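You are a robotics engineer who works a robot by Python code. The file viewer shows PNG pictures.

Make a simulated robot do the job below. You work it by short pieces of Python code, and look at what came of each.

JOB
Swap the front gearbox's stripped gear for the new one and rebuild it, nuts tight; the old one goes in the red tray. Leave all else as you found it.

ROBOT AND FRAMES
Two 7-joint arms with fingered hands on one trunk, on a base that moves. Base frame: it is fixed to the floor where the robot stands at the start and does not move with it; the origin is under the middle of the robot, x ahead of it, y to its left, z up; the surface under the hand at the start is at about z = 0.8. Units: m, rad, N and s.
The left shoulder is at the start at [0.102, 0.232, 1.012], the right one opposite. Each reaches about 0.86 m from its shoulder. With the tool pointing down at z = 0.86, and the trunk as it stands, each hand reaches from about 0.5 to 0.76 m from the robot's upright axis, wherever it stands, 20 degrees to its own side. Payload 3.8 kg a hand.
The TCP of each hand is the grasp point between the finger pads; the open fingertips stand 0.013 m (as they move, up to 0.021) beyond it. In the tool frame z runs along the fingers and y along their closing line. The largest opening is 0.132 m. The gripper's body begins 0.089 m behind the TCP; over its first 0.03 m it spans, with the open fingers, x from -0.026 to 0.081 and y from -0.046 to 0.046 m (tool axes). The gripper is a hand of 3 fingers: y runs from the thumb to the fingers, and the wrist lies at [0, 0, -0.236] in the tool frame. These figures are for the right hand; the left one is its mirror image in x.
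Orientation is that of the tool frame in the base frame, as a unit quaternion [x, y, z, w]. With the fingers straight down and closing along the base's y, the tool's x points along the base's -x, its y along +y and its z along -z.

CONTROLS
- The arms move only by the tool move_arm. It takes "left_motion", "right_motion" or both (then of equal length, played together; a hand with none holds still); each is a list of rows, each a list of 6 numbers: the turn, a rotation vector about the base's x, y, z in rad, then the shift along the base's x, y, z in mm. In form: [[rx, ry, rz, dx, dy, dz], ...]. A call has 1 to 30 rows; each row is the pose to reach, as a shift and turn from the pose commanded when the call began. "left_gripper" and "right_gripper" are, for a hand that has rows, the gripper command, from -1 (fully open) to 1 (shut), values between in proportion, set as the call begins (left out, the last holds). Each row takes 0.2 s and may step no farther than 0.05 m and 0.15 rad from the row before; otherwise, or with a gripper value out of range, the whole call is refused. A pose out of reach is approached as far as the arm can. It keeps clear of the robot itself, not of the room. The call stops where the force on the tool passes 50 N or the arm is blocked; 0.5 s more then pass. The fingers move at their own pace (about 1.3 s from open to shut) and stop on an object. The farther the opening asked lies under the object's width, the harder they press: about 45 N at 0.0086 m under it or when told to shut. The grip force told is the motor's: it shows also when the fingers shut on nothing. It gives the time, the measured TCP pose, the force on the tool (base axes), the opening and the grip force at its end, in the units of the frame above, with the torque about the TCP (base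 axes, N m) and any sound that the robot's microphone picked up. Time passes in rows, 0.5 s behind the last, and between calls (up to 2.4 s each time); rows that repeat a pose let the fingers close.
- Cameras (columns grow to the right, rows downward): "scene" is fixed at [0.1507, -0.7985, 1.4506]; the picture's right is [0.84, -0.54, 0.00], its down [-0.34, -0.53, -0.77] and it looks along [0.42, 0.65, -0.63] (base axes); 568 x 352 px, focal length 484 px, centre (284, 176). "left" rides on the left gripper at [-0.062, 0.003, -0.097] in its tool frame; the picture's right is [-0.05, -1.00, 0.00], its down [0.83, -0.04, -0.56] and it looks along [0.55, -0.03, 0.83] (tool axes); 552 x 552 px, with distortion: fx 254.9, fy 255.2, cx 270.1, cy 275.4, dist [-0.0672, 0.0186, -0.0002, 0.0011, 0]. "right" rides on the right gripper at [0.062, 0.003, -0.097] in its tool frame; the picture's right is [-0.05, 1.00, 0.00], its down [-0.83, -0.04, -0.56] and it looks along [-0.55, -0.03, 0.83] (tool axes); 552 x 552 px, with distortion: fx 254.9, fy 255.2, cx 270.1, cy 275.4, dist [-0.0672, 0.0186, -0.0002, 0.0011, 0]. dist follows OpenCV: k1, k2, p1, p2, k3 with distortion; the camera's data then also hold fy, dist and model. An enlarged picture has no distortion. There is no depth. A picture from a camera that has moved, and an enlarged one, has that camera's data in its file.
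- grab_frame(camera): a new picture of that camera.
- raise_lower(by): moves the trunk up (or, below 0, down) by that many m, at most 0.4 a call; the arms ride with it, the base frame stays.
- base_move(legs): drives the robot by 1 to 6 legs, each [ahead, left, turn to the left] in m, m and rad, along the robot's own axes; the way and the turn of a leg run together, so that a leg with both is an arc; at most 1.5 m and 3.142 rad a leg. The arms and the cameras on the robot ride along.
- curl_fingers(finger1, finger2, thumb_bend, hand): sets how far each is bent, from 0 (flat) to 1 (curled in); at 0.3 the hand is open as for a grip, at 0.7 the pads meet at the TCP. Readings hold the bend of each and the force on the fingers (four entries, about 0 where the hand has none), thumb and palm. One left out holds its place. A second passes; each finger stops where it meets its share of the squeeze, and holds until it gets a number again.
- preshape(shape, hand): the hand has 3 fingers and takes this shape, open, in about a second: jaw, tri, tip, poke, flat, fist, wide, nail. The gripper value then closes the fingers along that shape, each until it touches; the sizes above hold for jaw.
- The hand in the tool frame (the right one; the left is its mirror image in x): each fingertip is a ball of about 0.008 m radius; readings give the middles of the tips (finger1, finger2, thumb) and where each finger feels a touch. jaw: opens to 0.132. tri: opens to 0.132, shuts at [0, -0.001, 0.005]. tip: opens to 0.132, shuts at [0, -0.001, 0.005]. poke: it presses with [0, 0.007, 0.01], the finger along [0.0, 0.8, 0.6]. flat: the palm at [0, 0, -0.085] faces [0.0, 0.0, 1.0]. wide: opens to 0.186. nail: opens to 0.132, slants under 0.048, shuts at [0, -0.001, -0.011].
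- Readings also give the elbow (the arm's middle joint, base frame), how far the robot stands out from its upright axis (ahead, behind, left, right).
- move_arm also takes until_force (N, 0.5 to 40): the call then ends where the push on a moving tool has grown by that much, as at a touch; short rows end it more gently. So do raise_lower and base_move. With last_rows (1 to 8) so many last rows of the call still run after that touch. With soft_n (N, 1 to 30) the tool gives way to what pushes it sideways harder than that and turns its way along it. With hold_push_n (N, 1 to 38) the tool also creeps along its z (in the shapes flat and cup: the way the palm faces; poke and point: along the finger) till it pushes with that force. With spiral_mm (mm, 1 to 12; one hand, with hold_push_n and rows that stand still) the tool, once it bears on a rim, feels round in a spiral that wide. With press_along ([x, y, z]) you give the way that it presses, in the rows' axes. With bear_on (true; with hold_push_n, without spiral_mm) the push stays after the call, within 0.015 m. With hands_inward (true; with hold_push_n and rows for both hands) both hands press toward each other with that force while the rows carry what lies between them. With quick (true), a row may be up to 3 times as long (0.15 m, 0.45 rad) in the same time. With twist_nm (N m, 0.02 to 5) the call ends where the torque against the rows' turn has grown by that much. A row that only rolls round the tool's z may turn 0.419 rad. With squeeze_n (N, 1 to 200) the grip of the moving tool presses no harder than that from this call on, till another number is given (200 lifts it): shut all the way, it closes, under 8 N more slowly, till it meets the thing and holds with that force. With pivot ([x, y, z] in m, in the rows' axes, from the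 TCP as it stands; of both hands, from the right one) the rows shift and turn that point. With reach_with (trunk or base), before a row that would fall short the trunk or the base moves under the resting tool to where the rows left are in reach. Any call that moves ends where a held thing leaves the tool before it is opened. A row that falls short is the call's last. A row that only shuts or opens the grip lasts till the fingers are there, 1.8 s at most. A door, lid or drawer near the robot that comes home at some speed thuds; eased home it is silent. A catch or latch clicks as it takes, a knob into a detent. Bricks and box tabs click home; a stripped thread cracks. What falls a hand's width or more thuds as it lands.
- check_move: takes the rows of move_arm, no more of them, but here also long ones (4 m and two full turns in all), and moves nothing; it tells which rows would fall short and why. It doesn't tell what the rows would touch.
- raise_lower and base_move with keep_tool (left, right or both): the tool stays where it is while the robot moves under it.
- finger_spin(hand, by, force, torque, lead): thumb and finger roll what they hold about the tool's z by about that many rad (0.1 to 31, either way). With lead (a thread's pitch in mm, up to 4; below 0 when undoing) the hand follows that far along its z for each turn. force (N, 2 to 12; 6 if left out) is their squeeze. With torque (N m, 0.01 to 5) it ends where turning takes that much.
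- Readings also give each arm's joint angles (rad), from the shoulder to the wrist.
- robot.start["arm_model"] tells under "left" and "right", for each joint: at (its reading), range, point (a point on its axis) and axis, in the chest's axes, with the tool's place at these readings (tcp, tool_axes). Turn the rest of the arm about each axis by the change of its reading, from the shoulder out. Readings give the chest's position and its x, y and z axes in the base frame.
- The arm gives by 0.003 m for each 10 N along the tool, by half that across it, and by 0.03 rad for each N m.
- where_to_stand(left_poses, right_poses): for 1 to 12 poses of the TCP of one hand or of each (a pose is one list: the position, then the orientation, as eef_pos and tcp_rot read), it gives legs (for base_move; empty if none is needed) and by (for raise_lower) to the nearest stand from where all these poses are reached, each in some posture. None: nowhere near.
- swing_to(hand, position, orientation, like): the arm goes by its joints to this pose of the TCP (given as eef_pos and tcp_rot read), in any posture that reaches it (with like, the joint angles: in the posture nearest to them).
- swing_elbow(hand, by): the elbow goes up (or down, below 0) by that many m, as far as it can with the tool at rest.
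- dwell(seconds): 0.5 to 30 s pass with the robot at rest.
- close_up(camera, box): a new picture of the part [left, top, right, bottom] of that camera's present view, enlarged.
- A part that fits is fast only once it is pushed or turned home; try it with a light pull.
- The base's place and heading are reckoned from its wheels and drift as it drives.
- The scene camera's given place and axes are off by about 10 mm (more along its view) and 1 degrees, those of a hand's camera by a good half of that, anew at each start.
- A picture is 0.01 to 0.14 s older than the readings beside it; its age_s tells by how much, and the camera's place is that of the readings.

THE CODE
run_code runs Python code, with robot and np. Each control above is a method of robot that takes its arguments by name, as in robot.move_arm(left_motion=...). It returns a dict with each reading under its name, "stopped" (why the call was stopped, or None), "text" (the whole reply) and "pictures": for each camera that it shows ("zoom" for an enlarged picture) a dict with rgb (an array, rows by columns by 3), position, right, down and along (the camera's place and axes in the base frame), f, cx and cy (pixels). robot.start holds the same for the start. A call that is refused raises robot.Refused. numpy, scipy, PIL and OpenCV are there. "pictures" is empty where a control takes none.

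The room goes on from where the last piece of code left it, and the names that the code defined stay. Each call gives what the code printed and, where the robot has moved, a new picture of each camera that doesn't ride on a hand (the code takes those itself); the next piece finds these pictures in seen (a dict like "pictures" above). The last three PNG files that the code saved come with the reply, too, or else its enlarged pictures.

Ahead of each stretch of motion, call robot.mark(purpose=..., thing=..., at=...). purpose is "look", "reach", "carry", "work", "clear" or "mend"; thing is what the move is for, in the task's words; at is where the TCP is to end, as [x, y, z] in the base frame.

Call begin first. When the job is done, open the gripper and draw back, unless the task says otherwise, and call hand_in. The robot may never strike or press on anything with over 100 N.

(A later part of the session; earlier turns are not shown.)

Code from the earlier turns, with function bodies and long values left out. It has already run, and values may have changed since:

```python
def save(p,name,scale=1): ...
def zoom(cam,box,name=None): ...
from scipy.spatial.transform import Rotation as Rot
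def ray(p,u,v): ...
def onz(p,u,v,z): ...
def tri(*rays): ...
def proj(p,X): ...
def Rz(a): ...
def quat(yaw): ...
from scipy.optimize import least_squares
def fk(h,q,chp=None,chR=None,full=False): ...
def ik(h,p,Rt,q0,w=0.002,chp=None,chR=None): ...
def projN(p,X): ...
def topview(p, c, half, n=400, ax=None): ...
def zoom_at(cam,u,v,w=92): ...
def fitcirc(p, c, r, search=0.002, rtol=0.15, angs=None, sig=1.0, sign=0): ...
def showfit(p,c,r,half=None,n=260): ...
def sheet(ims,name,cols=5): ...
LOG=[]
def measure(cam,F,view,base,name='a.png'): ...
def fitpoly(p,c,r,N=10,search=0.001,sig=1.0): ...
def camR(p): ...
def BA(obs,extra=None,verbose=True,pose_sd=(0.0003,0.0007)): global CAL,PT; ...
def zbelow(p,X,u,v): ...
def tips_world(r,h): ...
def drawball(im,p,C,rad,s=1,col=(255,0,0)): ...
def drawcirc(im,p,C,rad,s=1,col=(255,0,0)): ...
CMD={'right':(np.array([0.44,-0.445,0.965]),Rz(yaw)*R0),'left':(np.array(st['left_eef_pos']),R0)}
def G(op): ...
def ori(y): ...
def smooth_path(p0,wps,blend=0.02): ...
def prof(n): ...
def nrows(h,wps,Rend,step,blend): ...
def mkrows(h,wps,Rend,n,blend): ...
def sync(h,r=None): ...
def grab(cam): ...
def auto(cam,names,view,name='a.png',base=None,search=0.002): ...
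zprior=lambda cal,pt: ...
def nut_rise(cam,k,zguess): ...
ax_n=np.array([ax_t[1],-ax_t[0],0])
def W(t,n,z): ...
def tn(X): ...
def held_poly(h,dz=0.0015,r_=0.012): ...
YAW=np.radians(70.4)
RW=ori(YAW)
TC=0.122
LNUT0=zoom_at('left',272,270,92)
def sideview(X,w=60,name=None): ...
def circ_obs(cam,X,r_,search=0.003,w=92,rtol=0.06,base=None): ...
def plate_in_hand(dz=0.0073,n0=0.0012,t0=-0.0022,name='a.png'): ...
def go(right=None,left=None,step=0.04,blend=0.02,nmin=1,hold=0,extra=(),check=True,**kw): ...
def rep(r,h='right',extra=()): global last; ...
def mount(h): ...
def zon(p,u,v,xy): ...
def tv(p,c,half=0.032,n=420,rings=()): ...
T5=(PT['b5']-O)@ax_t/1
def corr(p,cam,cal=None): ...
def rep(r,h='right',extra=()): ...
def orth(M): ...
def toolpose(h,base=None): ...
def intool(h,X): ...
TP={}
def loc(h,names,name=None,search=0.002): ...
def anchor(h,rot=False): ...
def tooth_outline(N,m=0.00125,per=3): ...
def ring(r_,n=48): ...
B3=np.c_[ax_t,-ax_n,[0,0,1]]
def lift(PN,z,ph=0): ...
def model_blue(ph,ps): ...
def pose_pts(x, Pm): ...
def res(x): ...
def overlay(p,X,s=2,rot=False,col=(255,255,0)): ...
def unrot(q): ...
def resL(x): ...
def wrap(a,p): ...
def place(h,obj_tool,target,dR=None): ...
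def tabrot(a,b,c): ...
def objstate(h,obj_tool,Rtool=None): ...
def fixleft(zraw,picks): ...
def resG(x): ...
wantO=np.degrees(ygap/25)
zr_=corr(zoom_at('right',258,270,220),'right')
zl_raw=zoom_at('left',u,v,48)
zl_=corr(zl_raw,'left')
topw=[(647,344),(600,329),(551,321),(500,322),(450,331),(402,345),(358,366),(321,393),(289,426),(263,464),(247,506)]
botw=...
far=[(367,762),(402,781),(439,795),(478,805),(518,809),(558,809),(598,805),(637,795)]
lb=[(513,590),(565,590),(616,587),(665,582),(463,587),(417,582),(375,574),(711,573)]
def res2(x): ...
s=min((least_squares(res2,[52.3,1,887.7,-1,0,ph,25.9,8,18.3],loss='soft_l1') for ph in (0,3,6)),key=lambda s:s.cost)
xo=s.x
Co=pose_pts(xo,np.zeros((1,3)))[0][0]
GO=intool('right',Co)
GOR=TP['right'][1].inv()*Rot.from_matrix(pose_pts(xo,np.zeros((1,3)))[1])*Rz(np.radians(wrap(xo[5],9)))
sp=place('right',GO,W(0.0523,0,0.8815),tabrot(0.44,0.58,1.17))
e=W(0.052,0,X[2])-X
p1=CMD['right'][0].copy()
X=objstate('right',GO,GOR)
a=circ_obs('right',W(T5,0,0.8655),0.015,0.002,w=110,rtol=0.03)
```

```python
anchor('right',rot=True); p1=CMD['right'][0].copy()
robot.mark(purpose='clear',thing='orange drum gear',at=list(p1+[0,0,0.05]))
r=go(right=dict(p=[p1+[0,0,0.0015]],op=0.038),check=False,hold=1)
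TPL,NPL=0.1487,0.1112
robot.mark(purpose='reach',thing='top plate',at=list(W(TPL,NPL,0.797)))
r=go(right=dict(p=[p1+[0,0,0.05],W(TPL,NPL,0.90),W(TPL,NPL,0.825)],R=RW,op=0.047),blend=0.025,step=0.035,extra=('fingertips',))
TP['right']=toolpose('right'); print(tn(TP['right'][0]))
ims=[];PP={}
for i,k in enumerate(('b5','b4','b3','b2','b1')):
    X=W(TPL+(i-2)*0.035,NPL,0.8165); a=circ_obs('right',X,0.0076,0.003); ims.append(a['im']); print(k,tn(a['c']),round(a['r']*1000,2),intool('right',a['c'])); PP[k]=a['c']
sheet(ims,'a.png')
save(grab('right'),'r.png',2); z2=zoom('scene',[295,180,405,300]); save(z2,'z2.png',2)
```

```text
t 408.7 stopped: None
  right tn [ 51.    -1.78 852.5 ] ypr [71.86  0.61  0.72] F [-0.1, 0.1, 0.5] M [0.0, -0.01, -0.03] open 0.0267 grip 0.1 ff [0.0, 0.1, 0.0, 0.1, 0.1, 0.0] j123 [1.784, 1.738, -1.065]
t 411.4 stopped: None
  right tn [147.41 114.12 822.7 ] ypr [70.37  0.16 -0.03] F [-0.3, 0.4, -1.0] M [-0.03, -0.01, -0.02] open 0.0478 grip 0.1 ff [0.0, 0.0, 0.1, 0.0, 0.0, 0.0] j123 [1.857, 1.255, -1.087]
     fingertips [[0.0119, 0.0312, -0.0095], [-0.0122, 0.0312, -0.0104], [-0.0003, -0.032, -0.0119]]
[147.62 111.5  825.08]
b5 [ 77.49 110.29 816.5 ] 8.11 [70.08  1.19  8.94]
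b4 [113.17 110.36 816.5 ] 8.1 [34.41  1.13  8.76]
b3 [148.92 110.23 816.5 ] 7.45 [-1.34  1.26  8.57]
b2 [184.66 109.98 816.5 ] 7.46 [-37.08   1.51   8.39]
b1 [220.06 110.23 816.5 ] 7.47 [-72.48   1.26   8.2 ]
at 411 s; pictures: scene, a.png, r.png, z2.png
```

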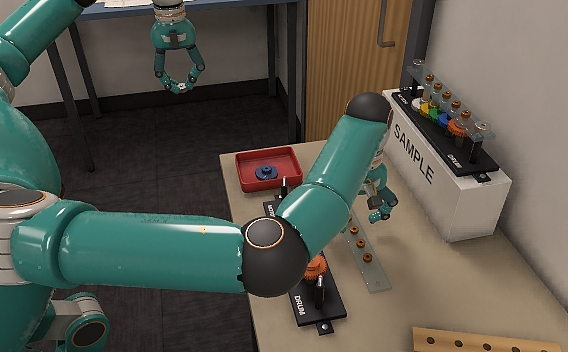

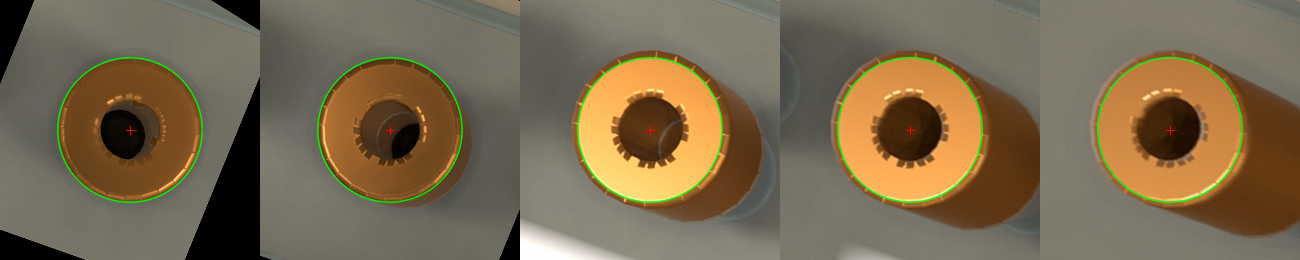

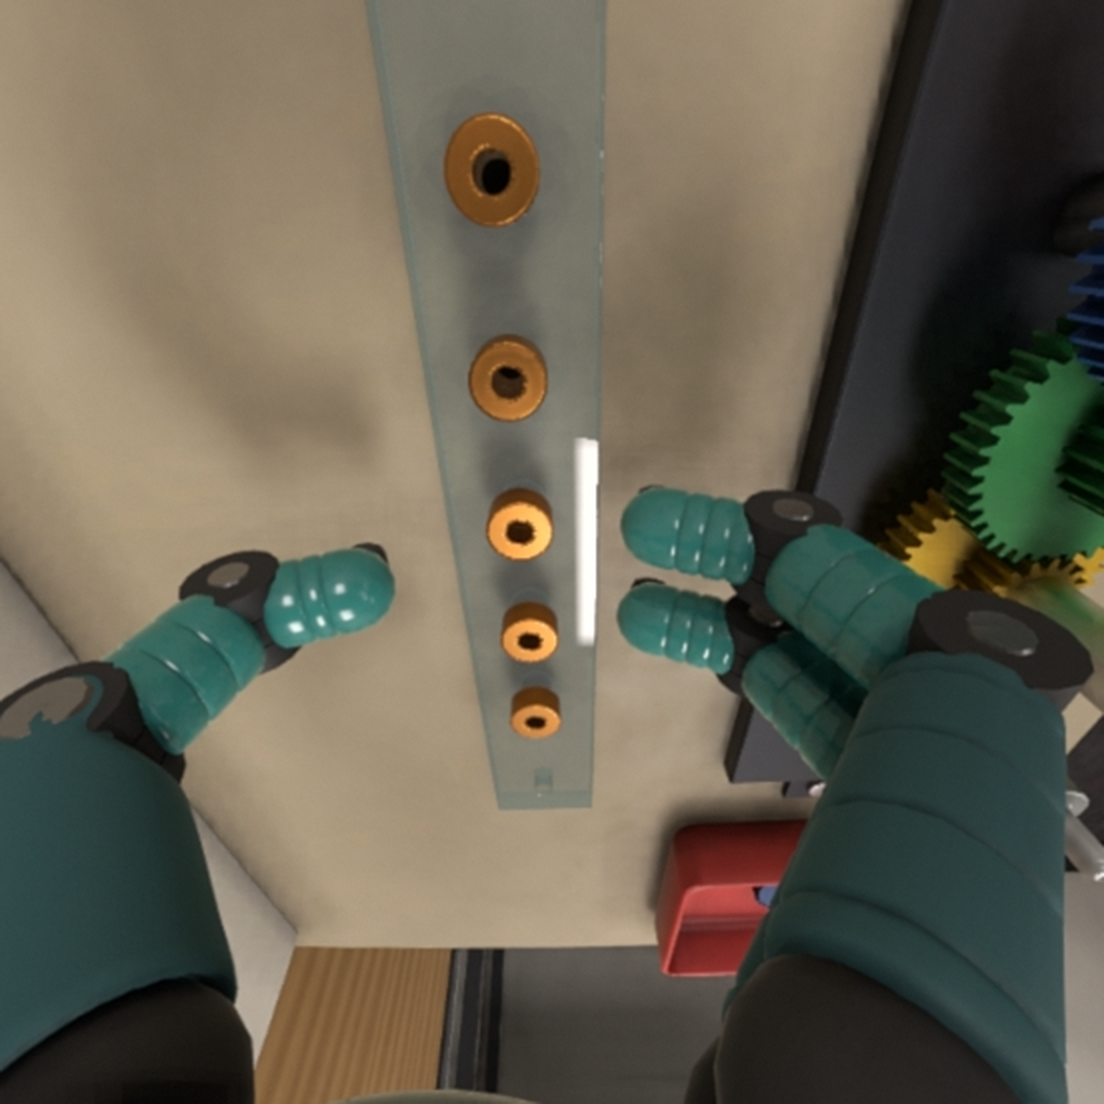

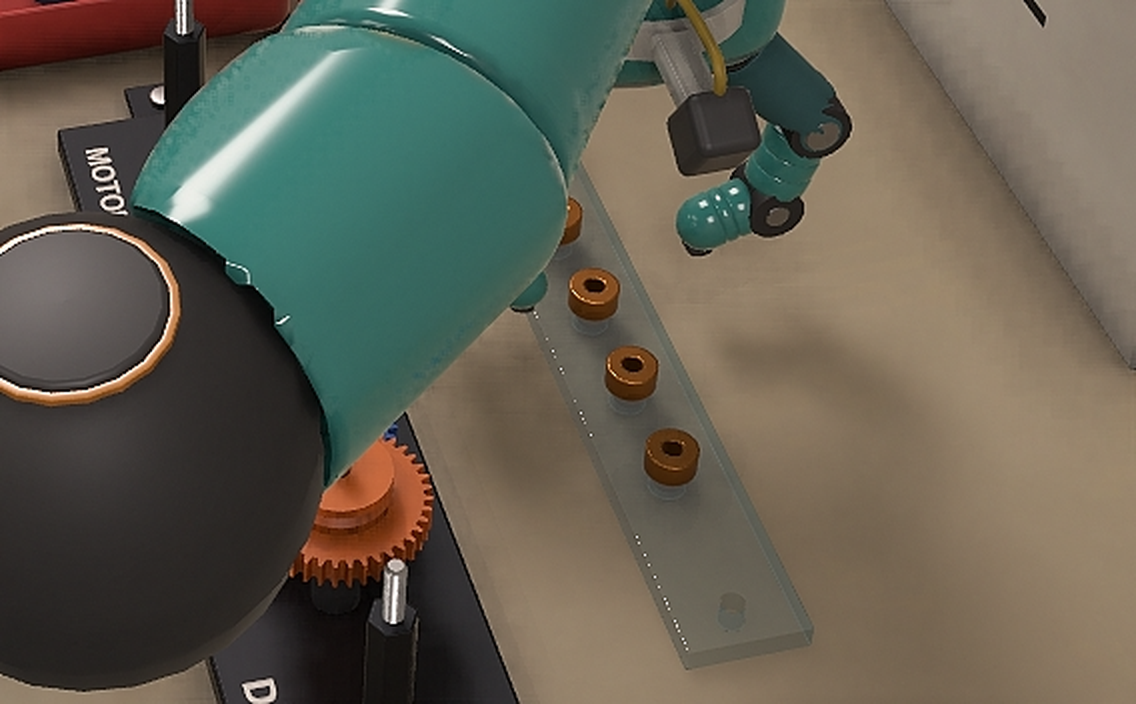

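```python
p0=CMD['right'][0].copy(); p1=p0-0.0012*ax_n
r=go(right=dict(p=[np.r_[p1[:2],0.805]]),step=0.012,check=False)
r=go(right=dict(p=[np.r_[p1[:2],0.794]]),step=0.003,until_force=2.5,extra=('touch',),check=False)
pb=CMD['right'][0].copy()
r=go(right=dict(p=[pb],op=0.0),squeeze_n=14,hold_push_n=3,extra=('fingertips','touch'),check=False,hold=3)
def rigid_bush(guess_tool,name='a.png',keys=('b5','b4','b3','b2','b1')):
    # bushing tops in the tool frame, with the height solved from their 35 mm pitch
    p_,R_=TP['right']; rays=[]; ims=[]
    for k in keys:
        i=('b5','b4','b3','b2','b1').index(k); X=p_+R_.apply(np.array(guess_tool)/1000+[(2-i)*0.035,0,0]); a=circ_obs('right',X,0.0076,0.003); ims.append(a['im'])
        if a['s']>4: rays.append((i,a['ray'],a['r']))
    def res(x):
        d=np.array([np.cos(x[4])*np.cos(x[3]),np.cos(x[4])*np.sin(x[3]),np.sin(x[4])]); r=[]
        for i,(o,dd),rr in rays:
            X=x[:3]+d*(i-2)*0.035-[0,0,0.0003*(rr>0.0077)]; r+=list(np.cross(X-o,dd)*1000)
        return np.array(r)
    c0=p_+R_.apply(np.array(guess_tool)/1000); s=least_squares(res,np.r_[c0,YAW,0],x_scale=[1e-3]*3+[0.01]*2); sheet(ims,name)
    print('b3 top',tn(s.x[:3]),'tool',intool('right',s.x[:3]),'yaw',round(np.degrees(s.x[3]),2),'pitch',round(np.degrees(s.x[4]),2),'rms',round(np.sqrt((s.fun**2).mean()),2)); return s.x
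TP['right']=toolpose('right'); print(tn(TP['right'][0])); xpl=rigid_bush([0,0,-20])
save(zoom_at('right',258,300,220),'z1.png',2); z2=zoom('scene',[325,195,405,285]); save(z2,'z2.png',2)
```

```text
t 412.2 stopped: None
  right tn [149.39 110.44 803.6 ] ypr [70.37  0.16 -0.03] F [-0.5, 0.5, 0.4] M [-0.01, -0.03, 0.02] open 0.0478 grip 0.1 ff [0.0, 0.1, 0.0, 0.0, 0.2, 0.1] j123 [1.82, 1.253, -1.093]
t 413.5 stopped: stopped in row 4 (right hand): the force on the tool changed by as much as was asked; the commanded pose now lies on the row's line, as far along as the tool got
  right tn [148.92 112.41 797.6 ] ypr [70.37  0.09  0.07] F [0.2, -0.4, 1.1] M [0.0, 0.03, -0.01] open 0.0481 grip 0.1 ff [0.4, 0.1, 0.1, 0.0, 0.0, 0.0] j123 [1.81, 1.25, -1.094]
     touch [[0.01, 0.0271, -0.0021], None, None]
t 415.7 stopped: None
  right tn [148.45 111.09 797.5 ] ypr [70.37  0.09  0.07] F [-1.4, -0.2, 3.8] M [-0.02, 0.0, 0.0] open 0.0326 grip 13.8 ff [6.7, 6.5, 0.0, 0.0, 12.0, 0.0] j123 [1.808, 1.251, -1.093]
     fingertips [[0.0114, 0.0241, -0.0117], [-0.0116, 0.0237, -0.0112], [0.0003, -0.0259, -0.0115]]
     touch [[0.0103, 0.0181, -0.0092], [-0.0115, 0.0176, -0.0114], [0.0002, -0.0198, -0.0112]]
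[148.22 110.9  797.16]
b3 top [147.81 113.15 816.89] tool [  0.45  -2.24 -19.73] yaw 70.46 pitch 0.01 rms 0.13
at 416 s; pictures: scene, a.png, z1.png, z2.png
```

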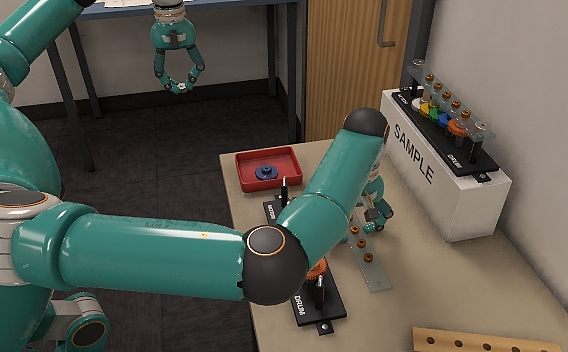

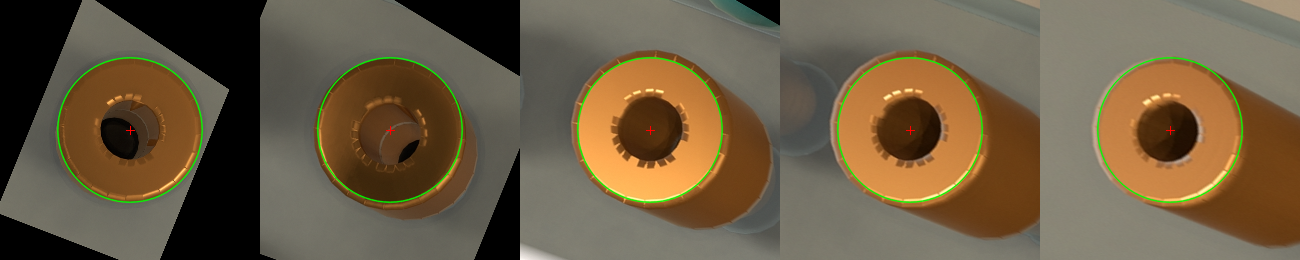

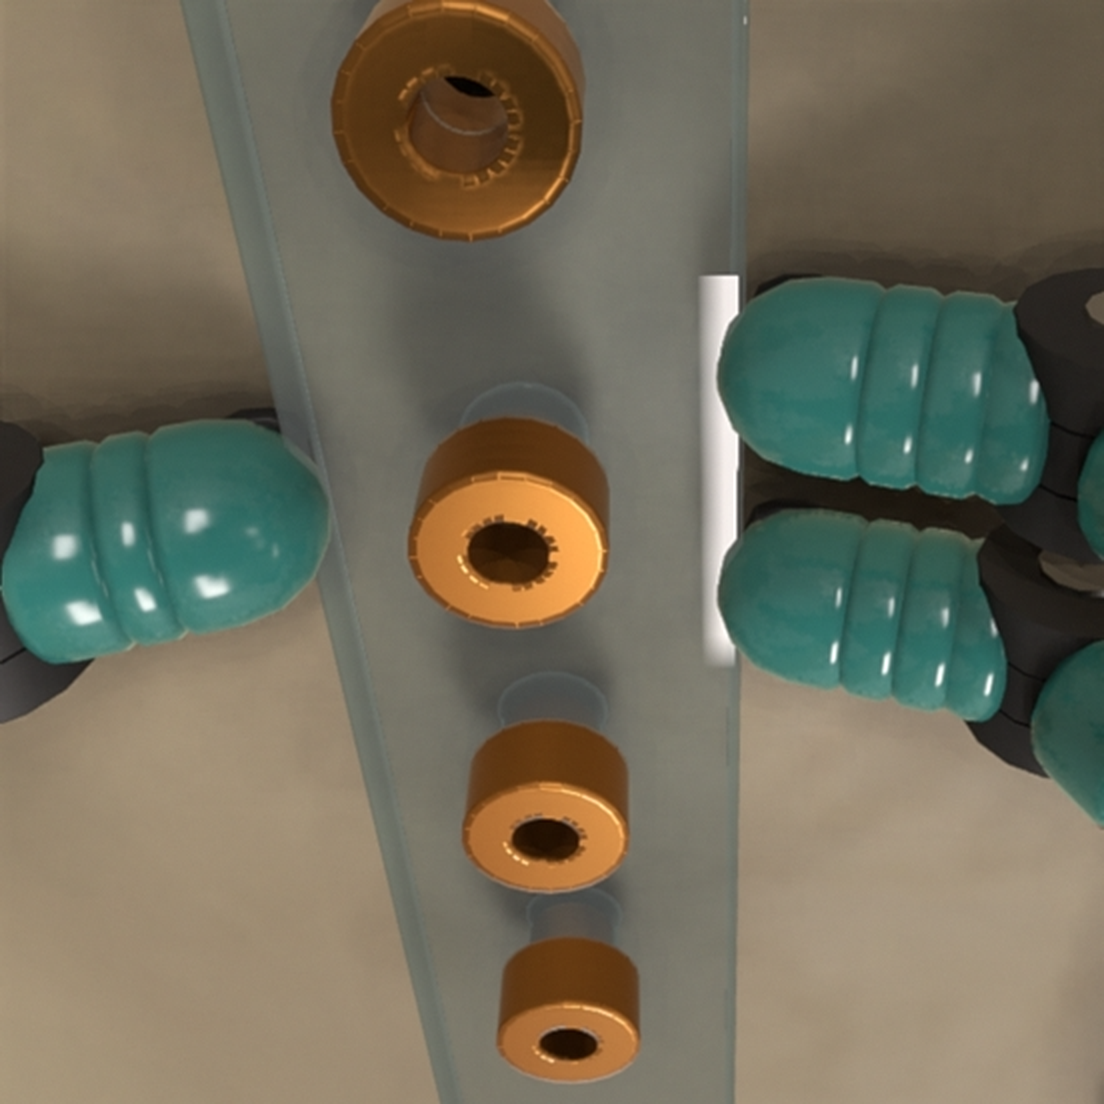

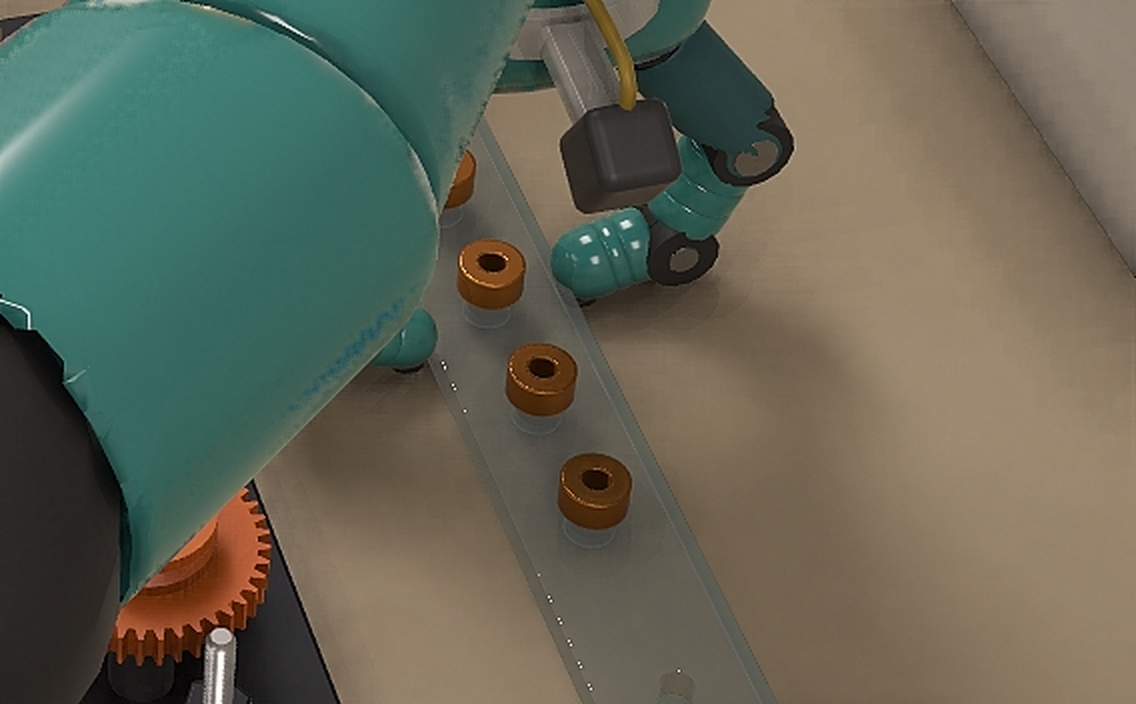

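```python
pb=CMD['right'][0].copy()
robot.mark(purpose='carry',thing='top plate',at=list(W(TC,0,0.863)))
r=go(right=dict(p=[pb+[0,0,0.009]]),step=0.004,extra=('fingertips','touch'),check=False)
TP['right']=toolpose('right'); print(tn(TP['right'][0])); xpl=rigid_bush([0.4,-2,-19.7])
save(zoom_at('right',258,300,220),'z1.png',2); z2=zoom('scene',[325,195,405,300]); save(z2,'z2.png',2)
```

```text
t 416.8 stopped: None
  right tn [148.24 111.7  803.5 ] ypr [70.37  0.19  0.13] F [-0.8, 0.3, -1.7] M [0.0, 0.0, 0.02] open 0.0296 grip 13.6 ff [4.7, 4.7, 0.0, 0.1, 10.0, 0.0] j123 [1.819, 1.251, -1.089]
     fingertips [[0.012, 0.0221, -0.0112], [-0.0119, 0.0214, -0.0114], [0.0002, -0.0258, -0.0102]]
     touch [[0.0119, 0.0171, -0.0088], [-0.0109, 0.0174, -0.0092], [0.0006, -0.0211, -0.0028]]
[146.98 110.14 804.31]
b3 top [146.7  114.76 820.93] tool [  0.36  -4.59 -16.63] yaw 70.78 pitch 0.52 rms 0.17
at 417 s; pictures: scene, a.png, z1.png, z2.png
```

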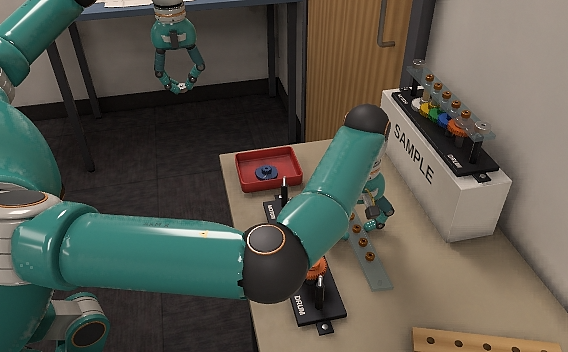

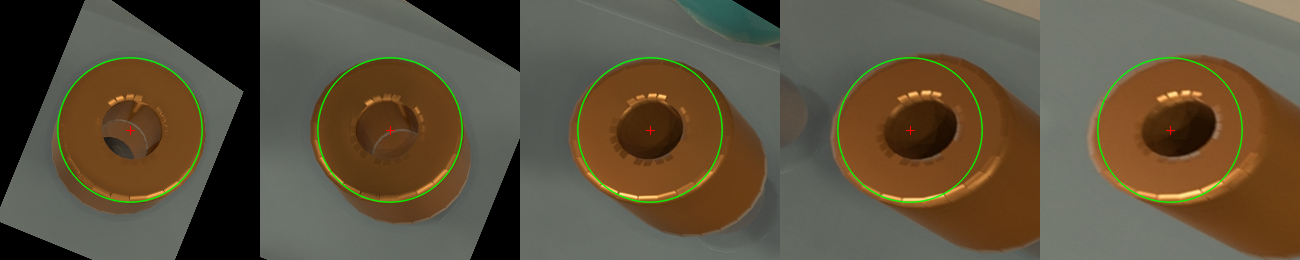

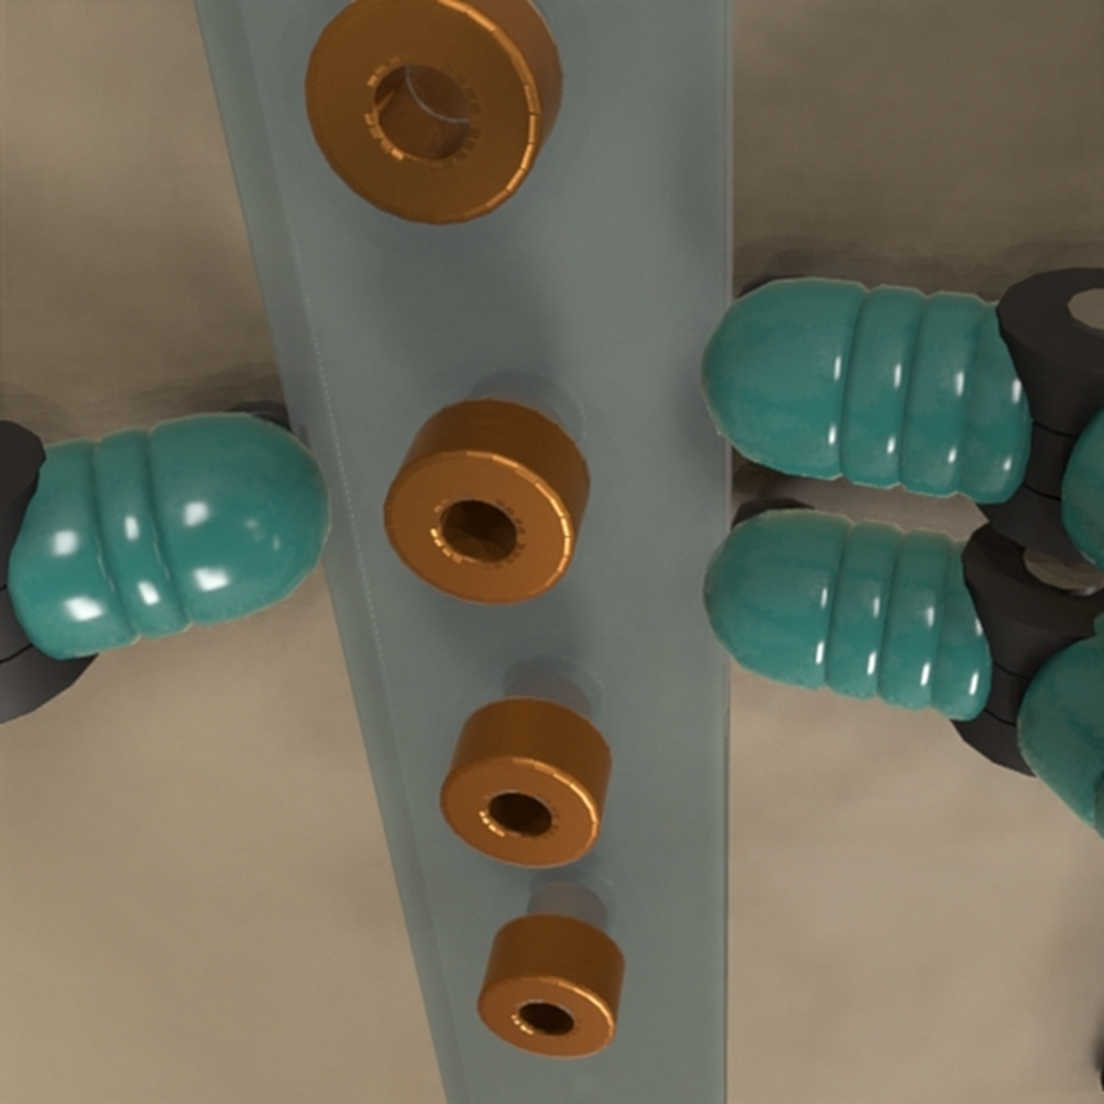

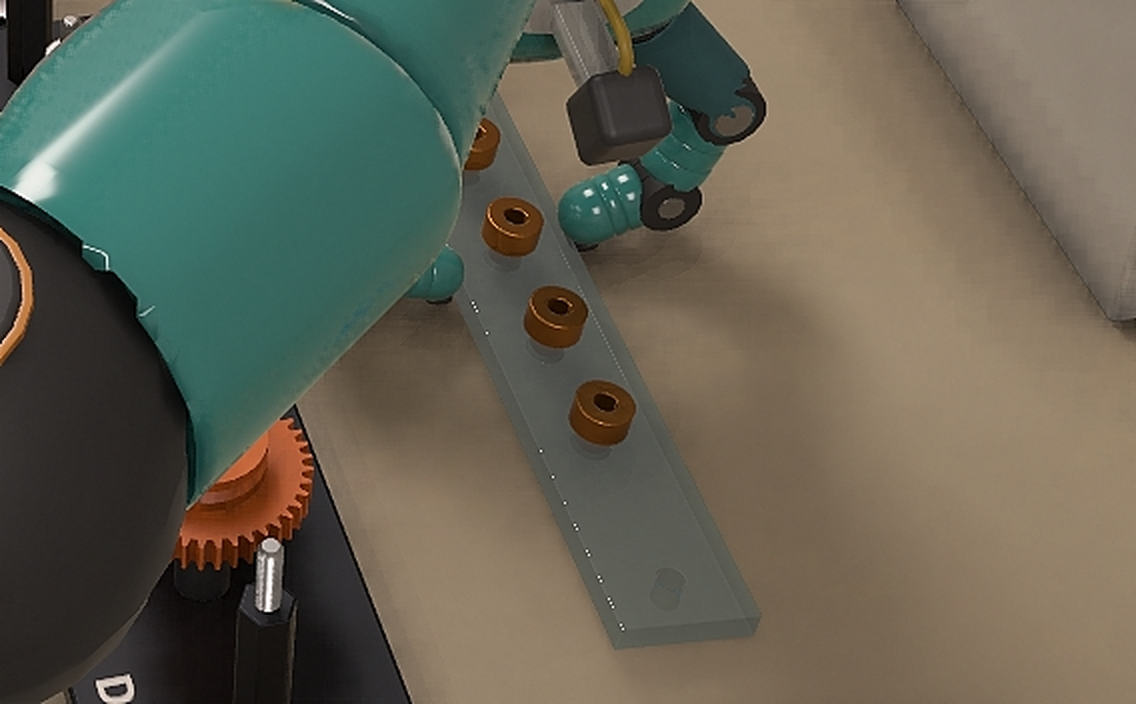

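```python
zs=corr(zoom('scene',[362,270,398,298]),'scene'); save(zs,'z1.png',2)
zb=corr(zoom_at('right',258,290,120),'right'); save(zb,'z2.png',2)
ze=corr(zoom_at('right',272,420,60),'right'); save(ze,'z3.png',2)
```

```text
at 417 s; pictures: z1.png, z2.png, z3.png
```

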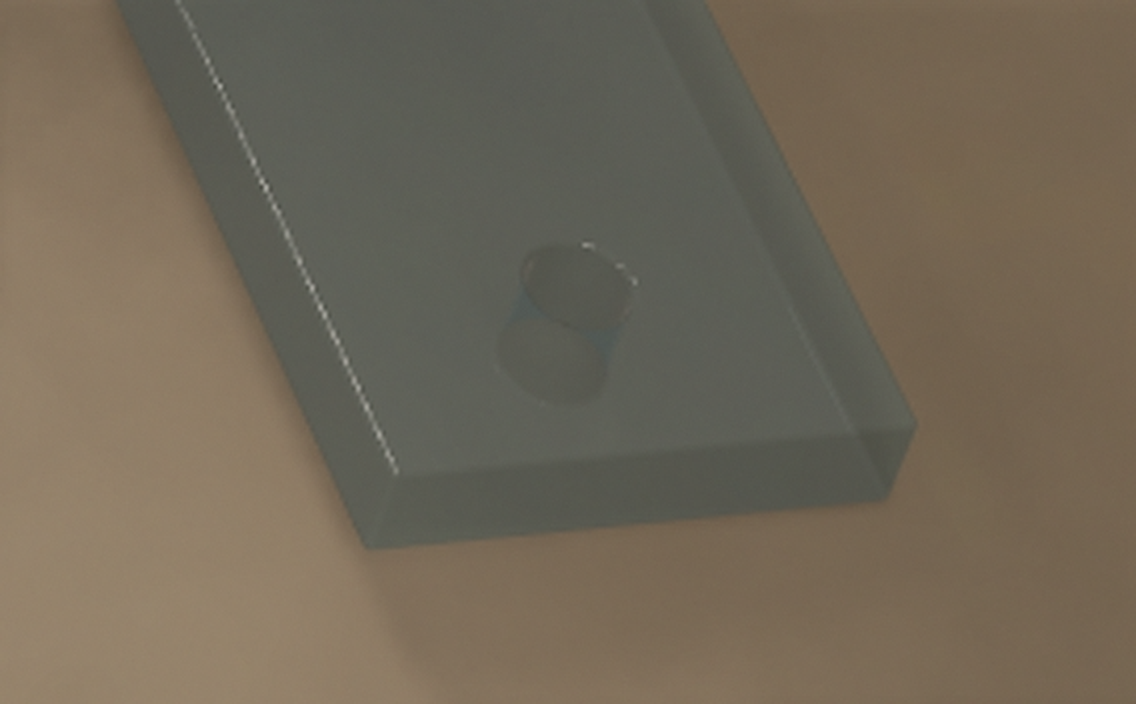

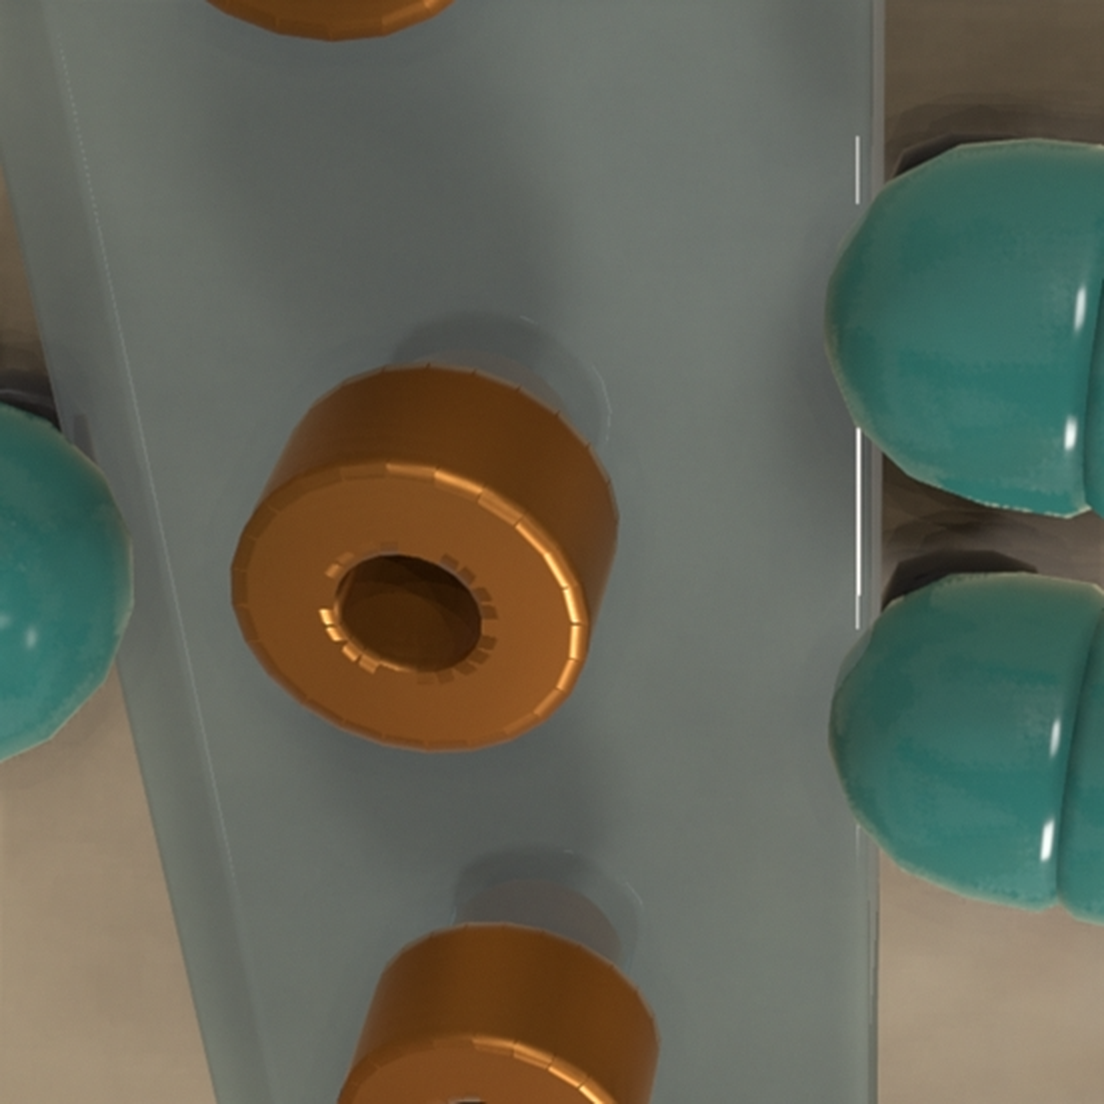

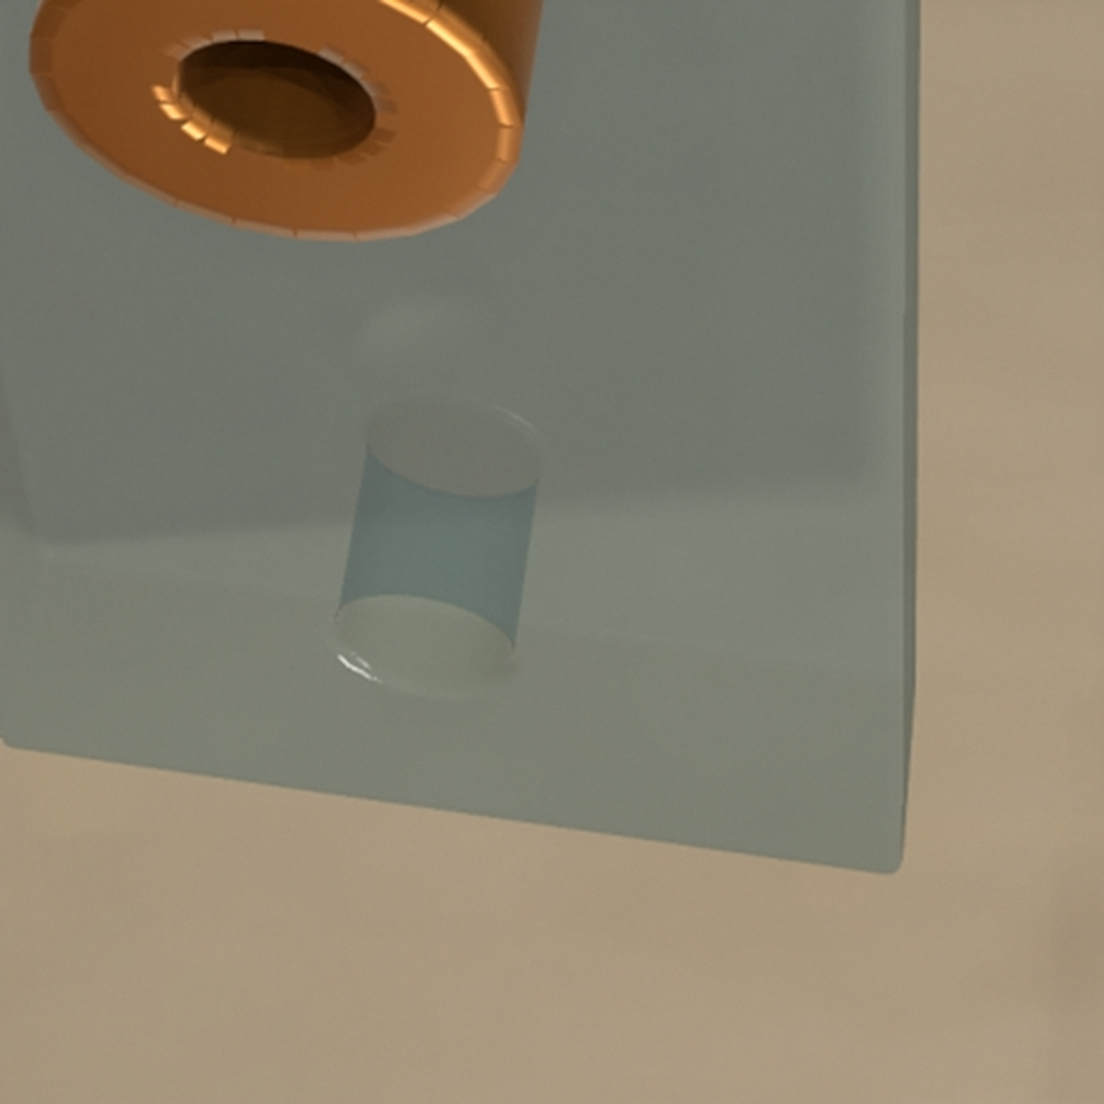

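```python
HL=0.136; HW=0.019; TH=0.008
def plate_pts(x,Pm):
    Rm=B3@Rot.from_euler('ZYX',[x[5],x[4],x[3]],degrees=True).as_matrix(); return W(x[0]/1000,x[1]/1000,x[2]/1000)+np.atleast_2d(Pm)@Rm.T
# model axes: x=t, y=-n (robot side), z up; origin at the centre of the underside
ob=[(zs,(-HL,HW,TH),(398,475)),(zs,(-HL,HW,0),(367,550)),(zs,(-HL,-HW,TH),(917,425)),(zs,(-HL,-HW,0),(888,500)),(zs,(-0.122,0,TH),(578,287)),(zs,(-0.122,0,0),(552,362)),
(ze,(0.122,0,TH),(425,646)),(ze,(0.122,0,0),(453,446)),(ze,(HL,HW,TH),(902,875)),(ze,(0.07,0,0.0165),(275,95)),(zb,(0,0,0.0165),(408,608))]
for k,dx in (('b5',-0.07),('b4',-0.035),('b3',0)):
    a=circ_obs('scene',W(0.1467+dx,0.1148,0.821),0.0077,0.003); ob.append((a['p'],(dx,0,0.0163),tuple((projN(a['p'],a['c'])[0]+0.25)*2)))
def resP(x):
    r=[]
    for p,m,q in ob:
        X=plate_pts(x,np.array(m))[0]; off=x[6:9]/1000 if (p is ze or p is zb) else 0
        r+=list((projN(p,X+off)[0]-(np.array(q)/2-0.25))/p['f']*np.linalg.norm(X-p['position'])*1000/0.15)
    return np.r_[r,x[6:9]/0.8]
s=least_squares(resP,[147,112,804,8,0,0,0,0,0],loss='soft_l1'); x=s.x; print(x,np.round(s.fun,1))
print('low edge',[tn(X) for X in plate_pts(x,np.array([[-HL,-HW,0],[0,-HW,0],[HL,-HW,0],[0,HW,0]]))])
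print('in tool: top edges',[intool('right',X+x[6:9]/1000) for X in plate_pts(x,np.array([[0,-HW,TH],[0,HW,TH],[0,HW,0]]))])
a1=LNUT0['rgb']; a2=zoom_at('left',272,270,92)['rgb']; sheet([a1,a2],'b.png',2); print(last['left_opening'],last['left_finger forces'])
```

```text
[148.7313 113.5983 802.4312   8.7654  -0.3601   0.169   -1.3721  -1.1173   1.3569] [-0.8  0.5 -0.4  2.3  2.3 -0.3  0.4  1.2  1.4 -1.1 -0.8  0.5 -0.8 -0.9  0.8 -1.5 -0.5  1.3  0.2  0.3  0.2  0.6  0.9 -0.2 -0.5 -0.9 -1.5 -0.8 -1.7
 -1.4  1.7]
low edge [array([ 12.81, 132.78, 798.68]), array([148.8 , 132.38, 799.54]), array([284.8 , 131.98, 800.39]), array([148.66,  94.82, 805.33])]
in tool: top edges [array([ -0.25, -22.53,  -4.53]), array([ -0.07,  15.03, -10.26]), array([-0.16, 16.24, -2.36])]
0.0134 [4.0, 3.9, 0.0, 0.0, 7.2, 0.1]
at 417 s; pictures: b.png
```

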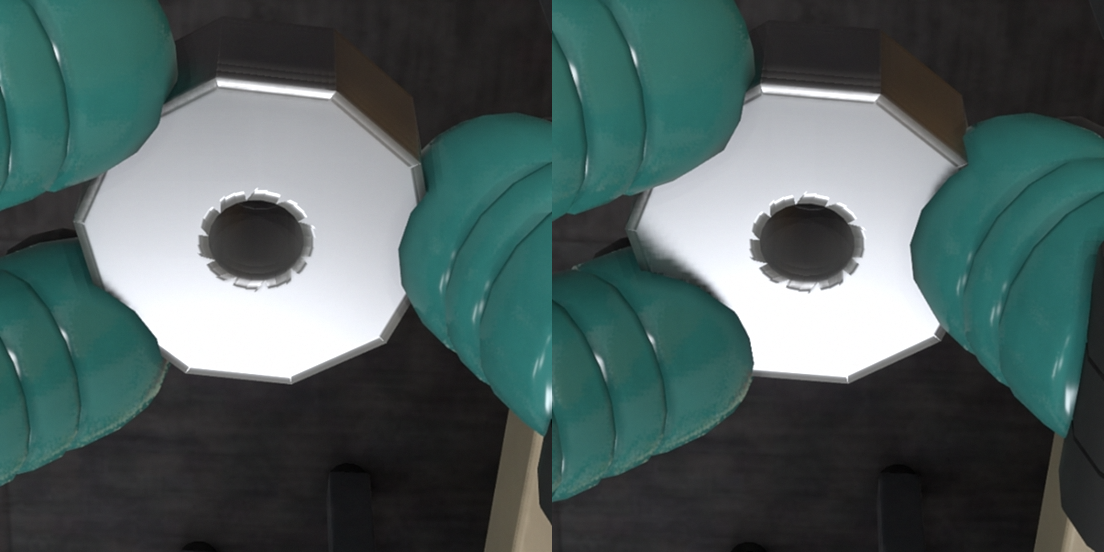

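```python
for l in LOG[::1]:
    if l['time']>279 and (LOG.index(l)%3==0 or l is LOG[-1]): print(l['time'],l['left_opening'],l['left_gripper_force'],l['left_finger forces'],l['left_fingertips'],l.get('left_touch'))
```

```text
280.7 0.0168 13.4 [6.1, 7.5, 0.0, 0.1, 12.5, 0.1] [[-0.0116, 0.0149, 0.0048], [0.0123, 0.014, 0.0054], [0.0, -0.0177, 0.0038]] [[-0.0088, 0.0098, 0.0045], [0.0089, 0.0085, 0.0044], [0.0001, -0.0118, 0.0041]]
287.2 0.0161 14.2 [6.0, 6.4, 0.0, 0.0, 11.5, 0.0] [[-0.0116, 0.014, 0.0042], [0.0127, 0.012, 0.0049], [0.0001, -0.0171, 0.0031]] [[-0.008, 0.0091, 0.0042], [0.0092, 0.0092, 0.0036], [0.0002, -0.0119, 0.0049]]
293.5 0.0141 10.1 [4.1, 3.3, 0.0, 0.0, 7.2, 0.1] [[-0.0116, 0.0125, 0.0045], [0.0117, 0.0111, 0.0038], [0.0003, -0.0161, 0.0028]] [[-0.0089, 0.0089, 0.0037], [0.0096, 0.0089, 0.0038], [-0.0004, -0.0117, 0.0043]]
297.5 0.0141 9.9 [4.1, 3.3, 0.0, 0.1, 7.1, 0.0] [[-0.0116, 0.0125, 0.0045], [0.0117, 0.0111, 0.0038], [0.0003, -0.0161, 0.0028]] [[-0.0087, 0.0091, 0.0039], [0.0109, 0.009, 0.0043], [0.0002, -0.0114, 0.0047]]
301.8 0.0142 9.9 [5.0, 3.3, 0.0, 0.0, 7.8, 0.0] [[-0.0116, 0.0125, 0.0045], [0.0117, 0.0111, 0.0038], [0.0003, -0.0161, 0.0028]] [[-0.0083, 0.0082, 0.0043], [0.0096, 0.0093, 0.0034], [-0.0002, -0.0113, 0.0044]]
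304.1 0.0142 10.3 [4.9, 3.3, 0.0, 0.0, 7.8, 0.1] [[-0.0116, 0.0125, 0.0045], [0.0117, 0.0111, 0.0038], [0.0003, -0.0161, 0.0028]] [[-0.0088, 0.0079, 0.0034], [0.0102, 0.0089, 0.0039], [-0.0002, -0.0118, 0.0045]]
310.6 0.0144 9.6 [4.5, 3.3, 0.0, 0.0, 7.4, 0.0] [[-0.0116, 0.0125, 0.0045], [0.0117, 0.0111, 0.0038], [0.0003, -0.0161, 0.0028]] [[-0.0091, 0.0093, 0.0038], [0.0091, 0.0085, 0.0039], [0.0001, -0.0117, 0.004]]
316.5 0.0143 9.7 [4.6, 3.2, 0.0, 0.1, 7.4, 0.0] [[-0.0116, 0.0125, 0.0045], [0.0117, 0.0111, 0.0038], [0.0003, -0.0161, 0.0028]] [[-0.0088, 0.0089, 0.0045], [0.01, 0.0093, 0.0041], [0.0002, -0.011, 0.0045]]
319.7 0.013 9.3 [4.2, 4.0, 0.0, 0.0, 7.8, 0.0] [[-0.0121, 0.0127, 0.0046], [0.0121, 0.0124, 0.0051], [-0.0002, -0.0153, 0.0035]] [[-0.0096, 0.0099, 0.0041], [0.0101, 0.0087, 0.0048], [0.0003, -0.0118, 0.0041]]
325.3 0.013 10.2 [4.1, 4.0, 0.1, 0.0, 7.9, 0.0] [[-0.0121, 0.0127, 0.0046], [0.0121, 0.0124, 0.0051], [-0.0002, -0.0153, 0.0035]] [[-0.0091, 0.0086, 0.0036], [0.0103, 0.0078, 0.0052], [0.0002, -0.0123, 0.0048]]
333.8 0.0133 9.7 [4.3, 3.8, 0.0, 0.1, 7.3, 0.0] [[-0.012, 0.0113, 0.0034], [0.012, 0.0109, 0.0053], [0.0002, -0.016, 0.0041]] [[-0.009, 0.0093, 0.004], [0.0105, 0.0093, 0.0048], [-0.0007, -0.0125, 0.0034]]
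337.7 0.0133 9.3 [4.2, 3.7, 0.0, 0.1, 7.2, 0.0] [[-0.012, 0.0113, 0.0034], [0.012, 0.0109, 0.0053], [0.0002, -0.016, 0.0041]] [[-0.0095, 0.0087, 0.0044], [0.01, 0.0095, 0.0051], [0.0009, -0.0121, 0.0043]]
342.5 0.0133 10.4 [4.2, 3.7, 0.0, 0.0, 7.2, 0.1] [[-0.012, 0.0113, 0.0034], [0.012, 0.0109, 0.0053], [0.0002, -0.016, 0.0041]] [[-0.0084, 0.0085, 0.0036], [0.01, 0.0095, 0.0044], [0.0004, -0.0117, 0.0038]]
348.0 0.0133 10.0 [4.2, 3.7, 0.0, 0.0, 7.2, 0.0] [[-0.012, 0.0113, 0.0034], [0.012, 0.0109, 0.0053], [0.0002, -0.016, 0.0041]] [[-0.0098, 0.0094, 0.0042], [0.0103, 0.0093, 0.0058], [-0.0002, -0.0119, 0.0038]]
354.9 0.0137 9.3 [4.5, 3.9, 0.0, 0.0, 7.8, 0.0] [[-0.012, 0.0113, 0.0034], [0.0118, 0.0127, 0.0045], [0.0002, -0.016, 0.0041]] [[-0.0084, 0.0091, 0.0036], [0.0103, 0.0092, 0.0047], [-0.0003, -0.0121, 0.0036]]
361.2 0.0137 9.9 [4.5, 3.9, 0.0, 0.1, 7.8, 0.0] [[-0.012, 0.0113, 0.0034], [0.0118, 0.0127, 0.0045], [-0.0004, -0.0149, 0.0042]] [[-0.0088, 0.0092, 0.0044], [0.0099, 0.0092, 0.0051], [-0.0002, -0.0123, 0.0043]]
365.0 0.0138 9.7 [4.5, 3.7, 0.0, 0.0, 7.6, 0.1] [[-0.012, 0.0113, 0.0034], [0.0122, 0.0118, 0.0051], [0.0001, -0.0169, 0.0043]] [[-0.0092, 0.0095, 0.0045], [0.0106, 0.0088, 0.0049], [-0.0012, -0.0116, 0.0039]]
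369.5 0.0138 10.4 [4.4, 3.7, 0.0, 0.0, 7.5, 0.0] [[-0.012, 0.0113, 0.0034], [0.0122, 0.0118, 0.0051], [0.0001, -0.0169, 0.0043]] [[-0.0091, 0.0086, 0.0043], [0.0102, 0.0092, 0.0045], [0.0004, -0.0118, 0.0046]]
375.8 0.0138 9.5 [4.6, 3.7, 0.0, 0.0, 7.6, 0.0] [[-0.012, 0.0113, 0.0034], [0.0122, 0.0118, 0.0051], [0.0001, -0.0169, 0.0043]] [[-0.0093, 0.009, 0.0043], [0.0102, 0.0089, 0.0055], [-0.0004, -0.0121, 0.0031]]
380.9 0.0138 9.6 [4.4, 3.7, 0.0, 0.1, 7.7, 0.1] [[-0.012, 0.0113, 0.0034], [0.0122, 0.0118, 0.0051], [0.0001, -0.0169, 0.0043]] [[-0.0081, 0.009, 0.0038], [0.0098, 0.0094, 0.0048], [0.0004, -0.0118, 0.0038]]
385.7 0.0141 10.3 [4.4, 4.4, 0.0, 0.1, 8.0, 0.0] [[-0.012, 0.0113, 0.0034], [0.0123, 0.0111, 0.0038], [0.0001, -0.0169, 0.0043]] [[-0.0096, 0.0089, 0.0037], [0.0102, 0.009, 0.0038], [-0.0004, -0.0119, 0.0039]]
391.6 0.0135 10.1 [4.6, 3.9, 0.0, 0.1, 7.7, 0.1] [[-0.012, 0.0113, 0.0034], [0.0118, 0.0105, 0.0048], [0.0001, -0.0169, 0.0043]] [[-0.0086, 0.0091, 0.0037], [0.0092, 0.0092, 0.0045], [-0.0002, -0.0116, 0.0045]]
396.8 0.0135 9.7 [4.5, 3.8, 0.0, 0.0, 7.6, 0.0] [[-0.012, 0.0113, 0.0034], [0.0118, 0.0105, 0.0048], [0.0001, -0.0169, 0.0043]] [[-0.0095, 0.0087, 0.0043], [0.0099, 0.009, 0.0047], [0.0002, -0.0132, 0.0042]]
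402.3 0.0135 10.1 [4.6, 4.0, 0.0, 0.0, 7.6, 0.1] [[-0.012, 0.0113, 0.0034], [0.0118, 0.0105, 0.0048], [0.0001, -0.0169, 0.0043]] [[-0.0093, 0.0091, 0.004], [0.0111, 0.0089, 0.0048], [0.0001, -0.0114, 0.0034]]
407.9 0.0134 10.0 [4.1, 3.9, 0.0, 0.1, 7.2, 0.1] [[-0.012, 0.0113, 0.0034], [0.0118, 0.0105, 0.0048], [0.0001, -0.0169, 0.0043]] [[-0.0091, 0.0093, 0.0041], [0.01, 0.0093, 0.0044], [0.0001, -0.0122, 0.0042]]
412.2 0.0134 10.1 [4.0, 3.9, 0.0, 0.0, 7.2, 0.0] [[-0.012, 0.0113, 0.0034], [0.0118, 0.0105, 0.0048], [0.0001, -0.0169, 0.0043]] [[-0.0084, 0.009, 0.0036], [0.0096, 0.0095, 0.0049], [0.0007, -0.0124, 0.0037]]
416.8 0.0134 9.6 [4.0, 3.9, 0.0, 0.0, 7.2, 0.1] [[-0.012, 0.0113, 0.0034], [0.0118, 0.0105, 0.0048], [0.0001, -0.0169, 0.0043]] [[-0.0092, 0.0094, 0.0048], [0.0102, 0.0085, 0.0047], [-0.0005, -0.0116, 0.0044]]
at 417 s; pictures: none, as the robot has not moved
```

```python
ref=zoom_at('right',258,300,220)['rgb']
pb=CMD['right'][0].copy()
r=go(right=dict(p=[pb+[0,0,0.008]]),step=0.003,extra=('fingertips','touch'),check=False)
TP['right']=toolpose('right'); print(tn(TP['right'][0])); xpl=rigid_bush([0.4,-4.5,-16.6])
now=zoom_at('right',258,300,220)['rgb']; sheet([ref,now],'b.png',2); z2=zoom('scene',[325,195,405,300]); save(z2,'z2.png',2)
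```

```text
t 417.8 stopped: None
  right tn [148.83 112.44 812.1 ] ypr [70.37  0.09  0.07] F [-0.8, -0.5, -2.8] M [0.01, -0.03, -0.02] open 0.0294 grip 14.0 ff [4.6, 4.6, 0.0, 0.0, 9.9, 0.0] j123 [1.833, 1.255, -1.084]
     fingertips [[0.012, 0.0221, -0.0112], [-0.0119, 0.0214, -0.0114], [0.0002, -0.0258, -0.0102]]
     touch [[0.0121, 0.0174, -0.008], [-0.0104, 0.0152, -0.0091], [-0.0007, -0.0204, -0.0024]]
[147.26 111.21 811.6 ]
b3 top [146.97 115.88 828.02] tool [  0.35  -4.67 -16.43] yaw 70.97 pitch 0.75 rms 0.16
at 418 s; pictures: scene, a.png, b.png, z2.png
```

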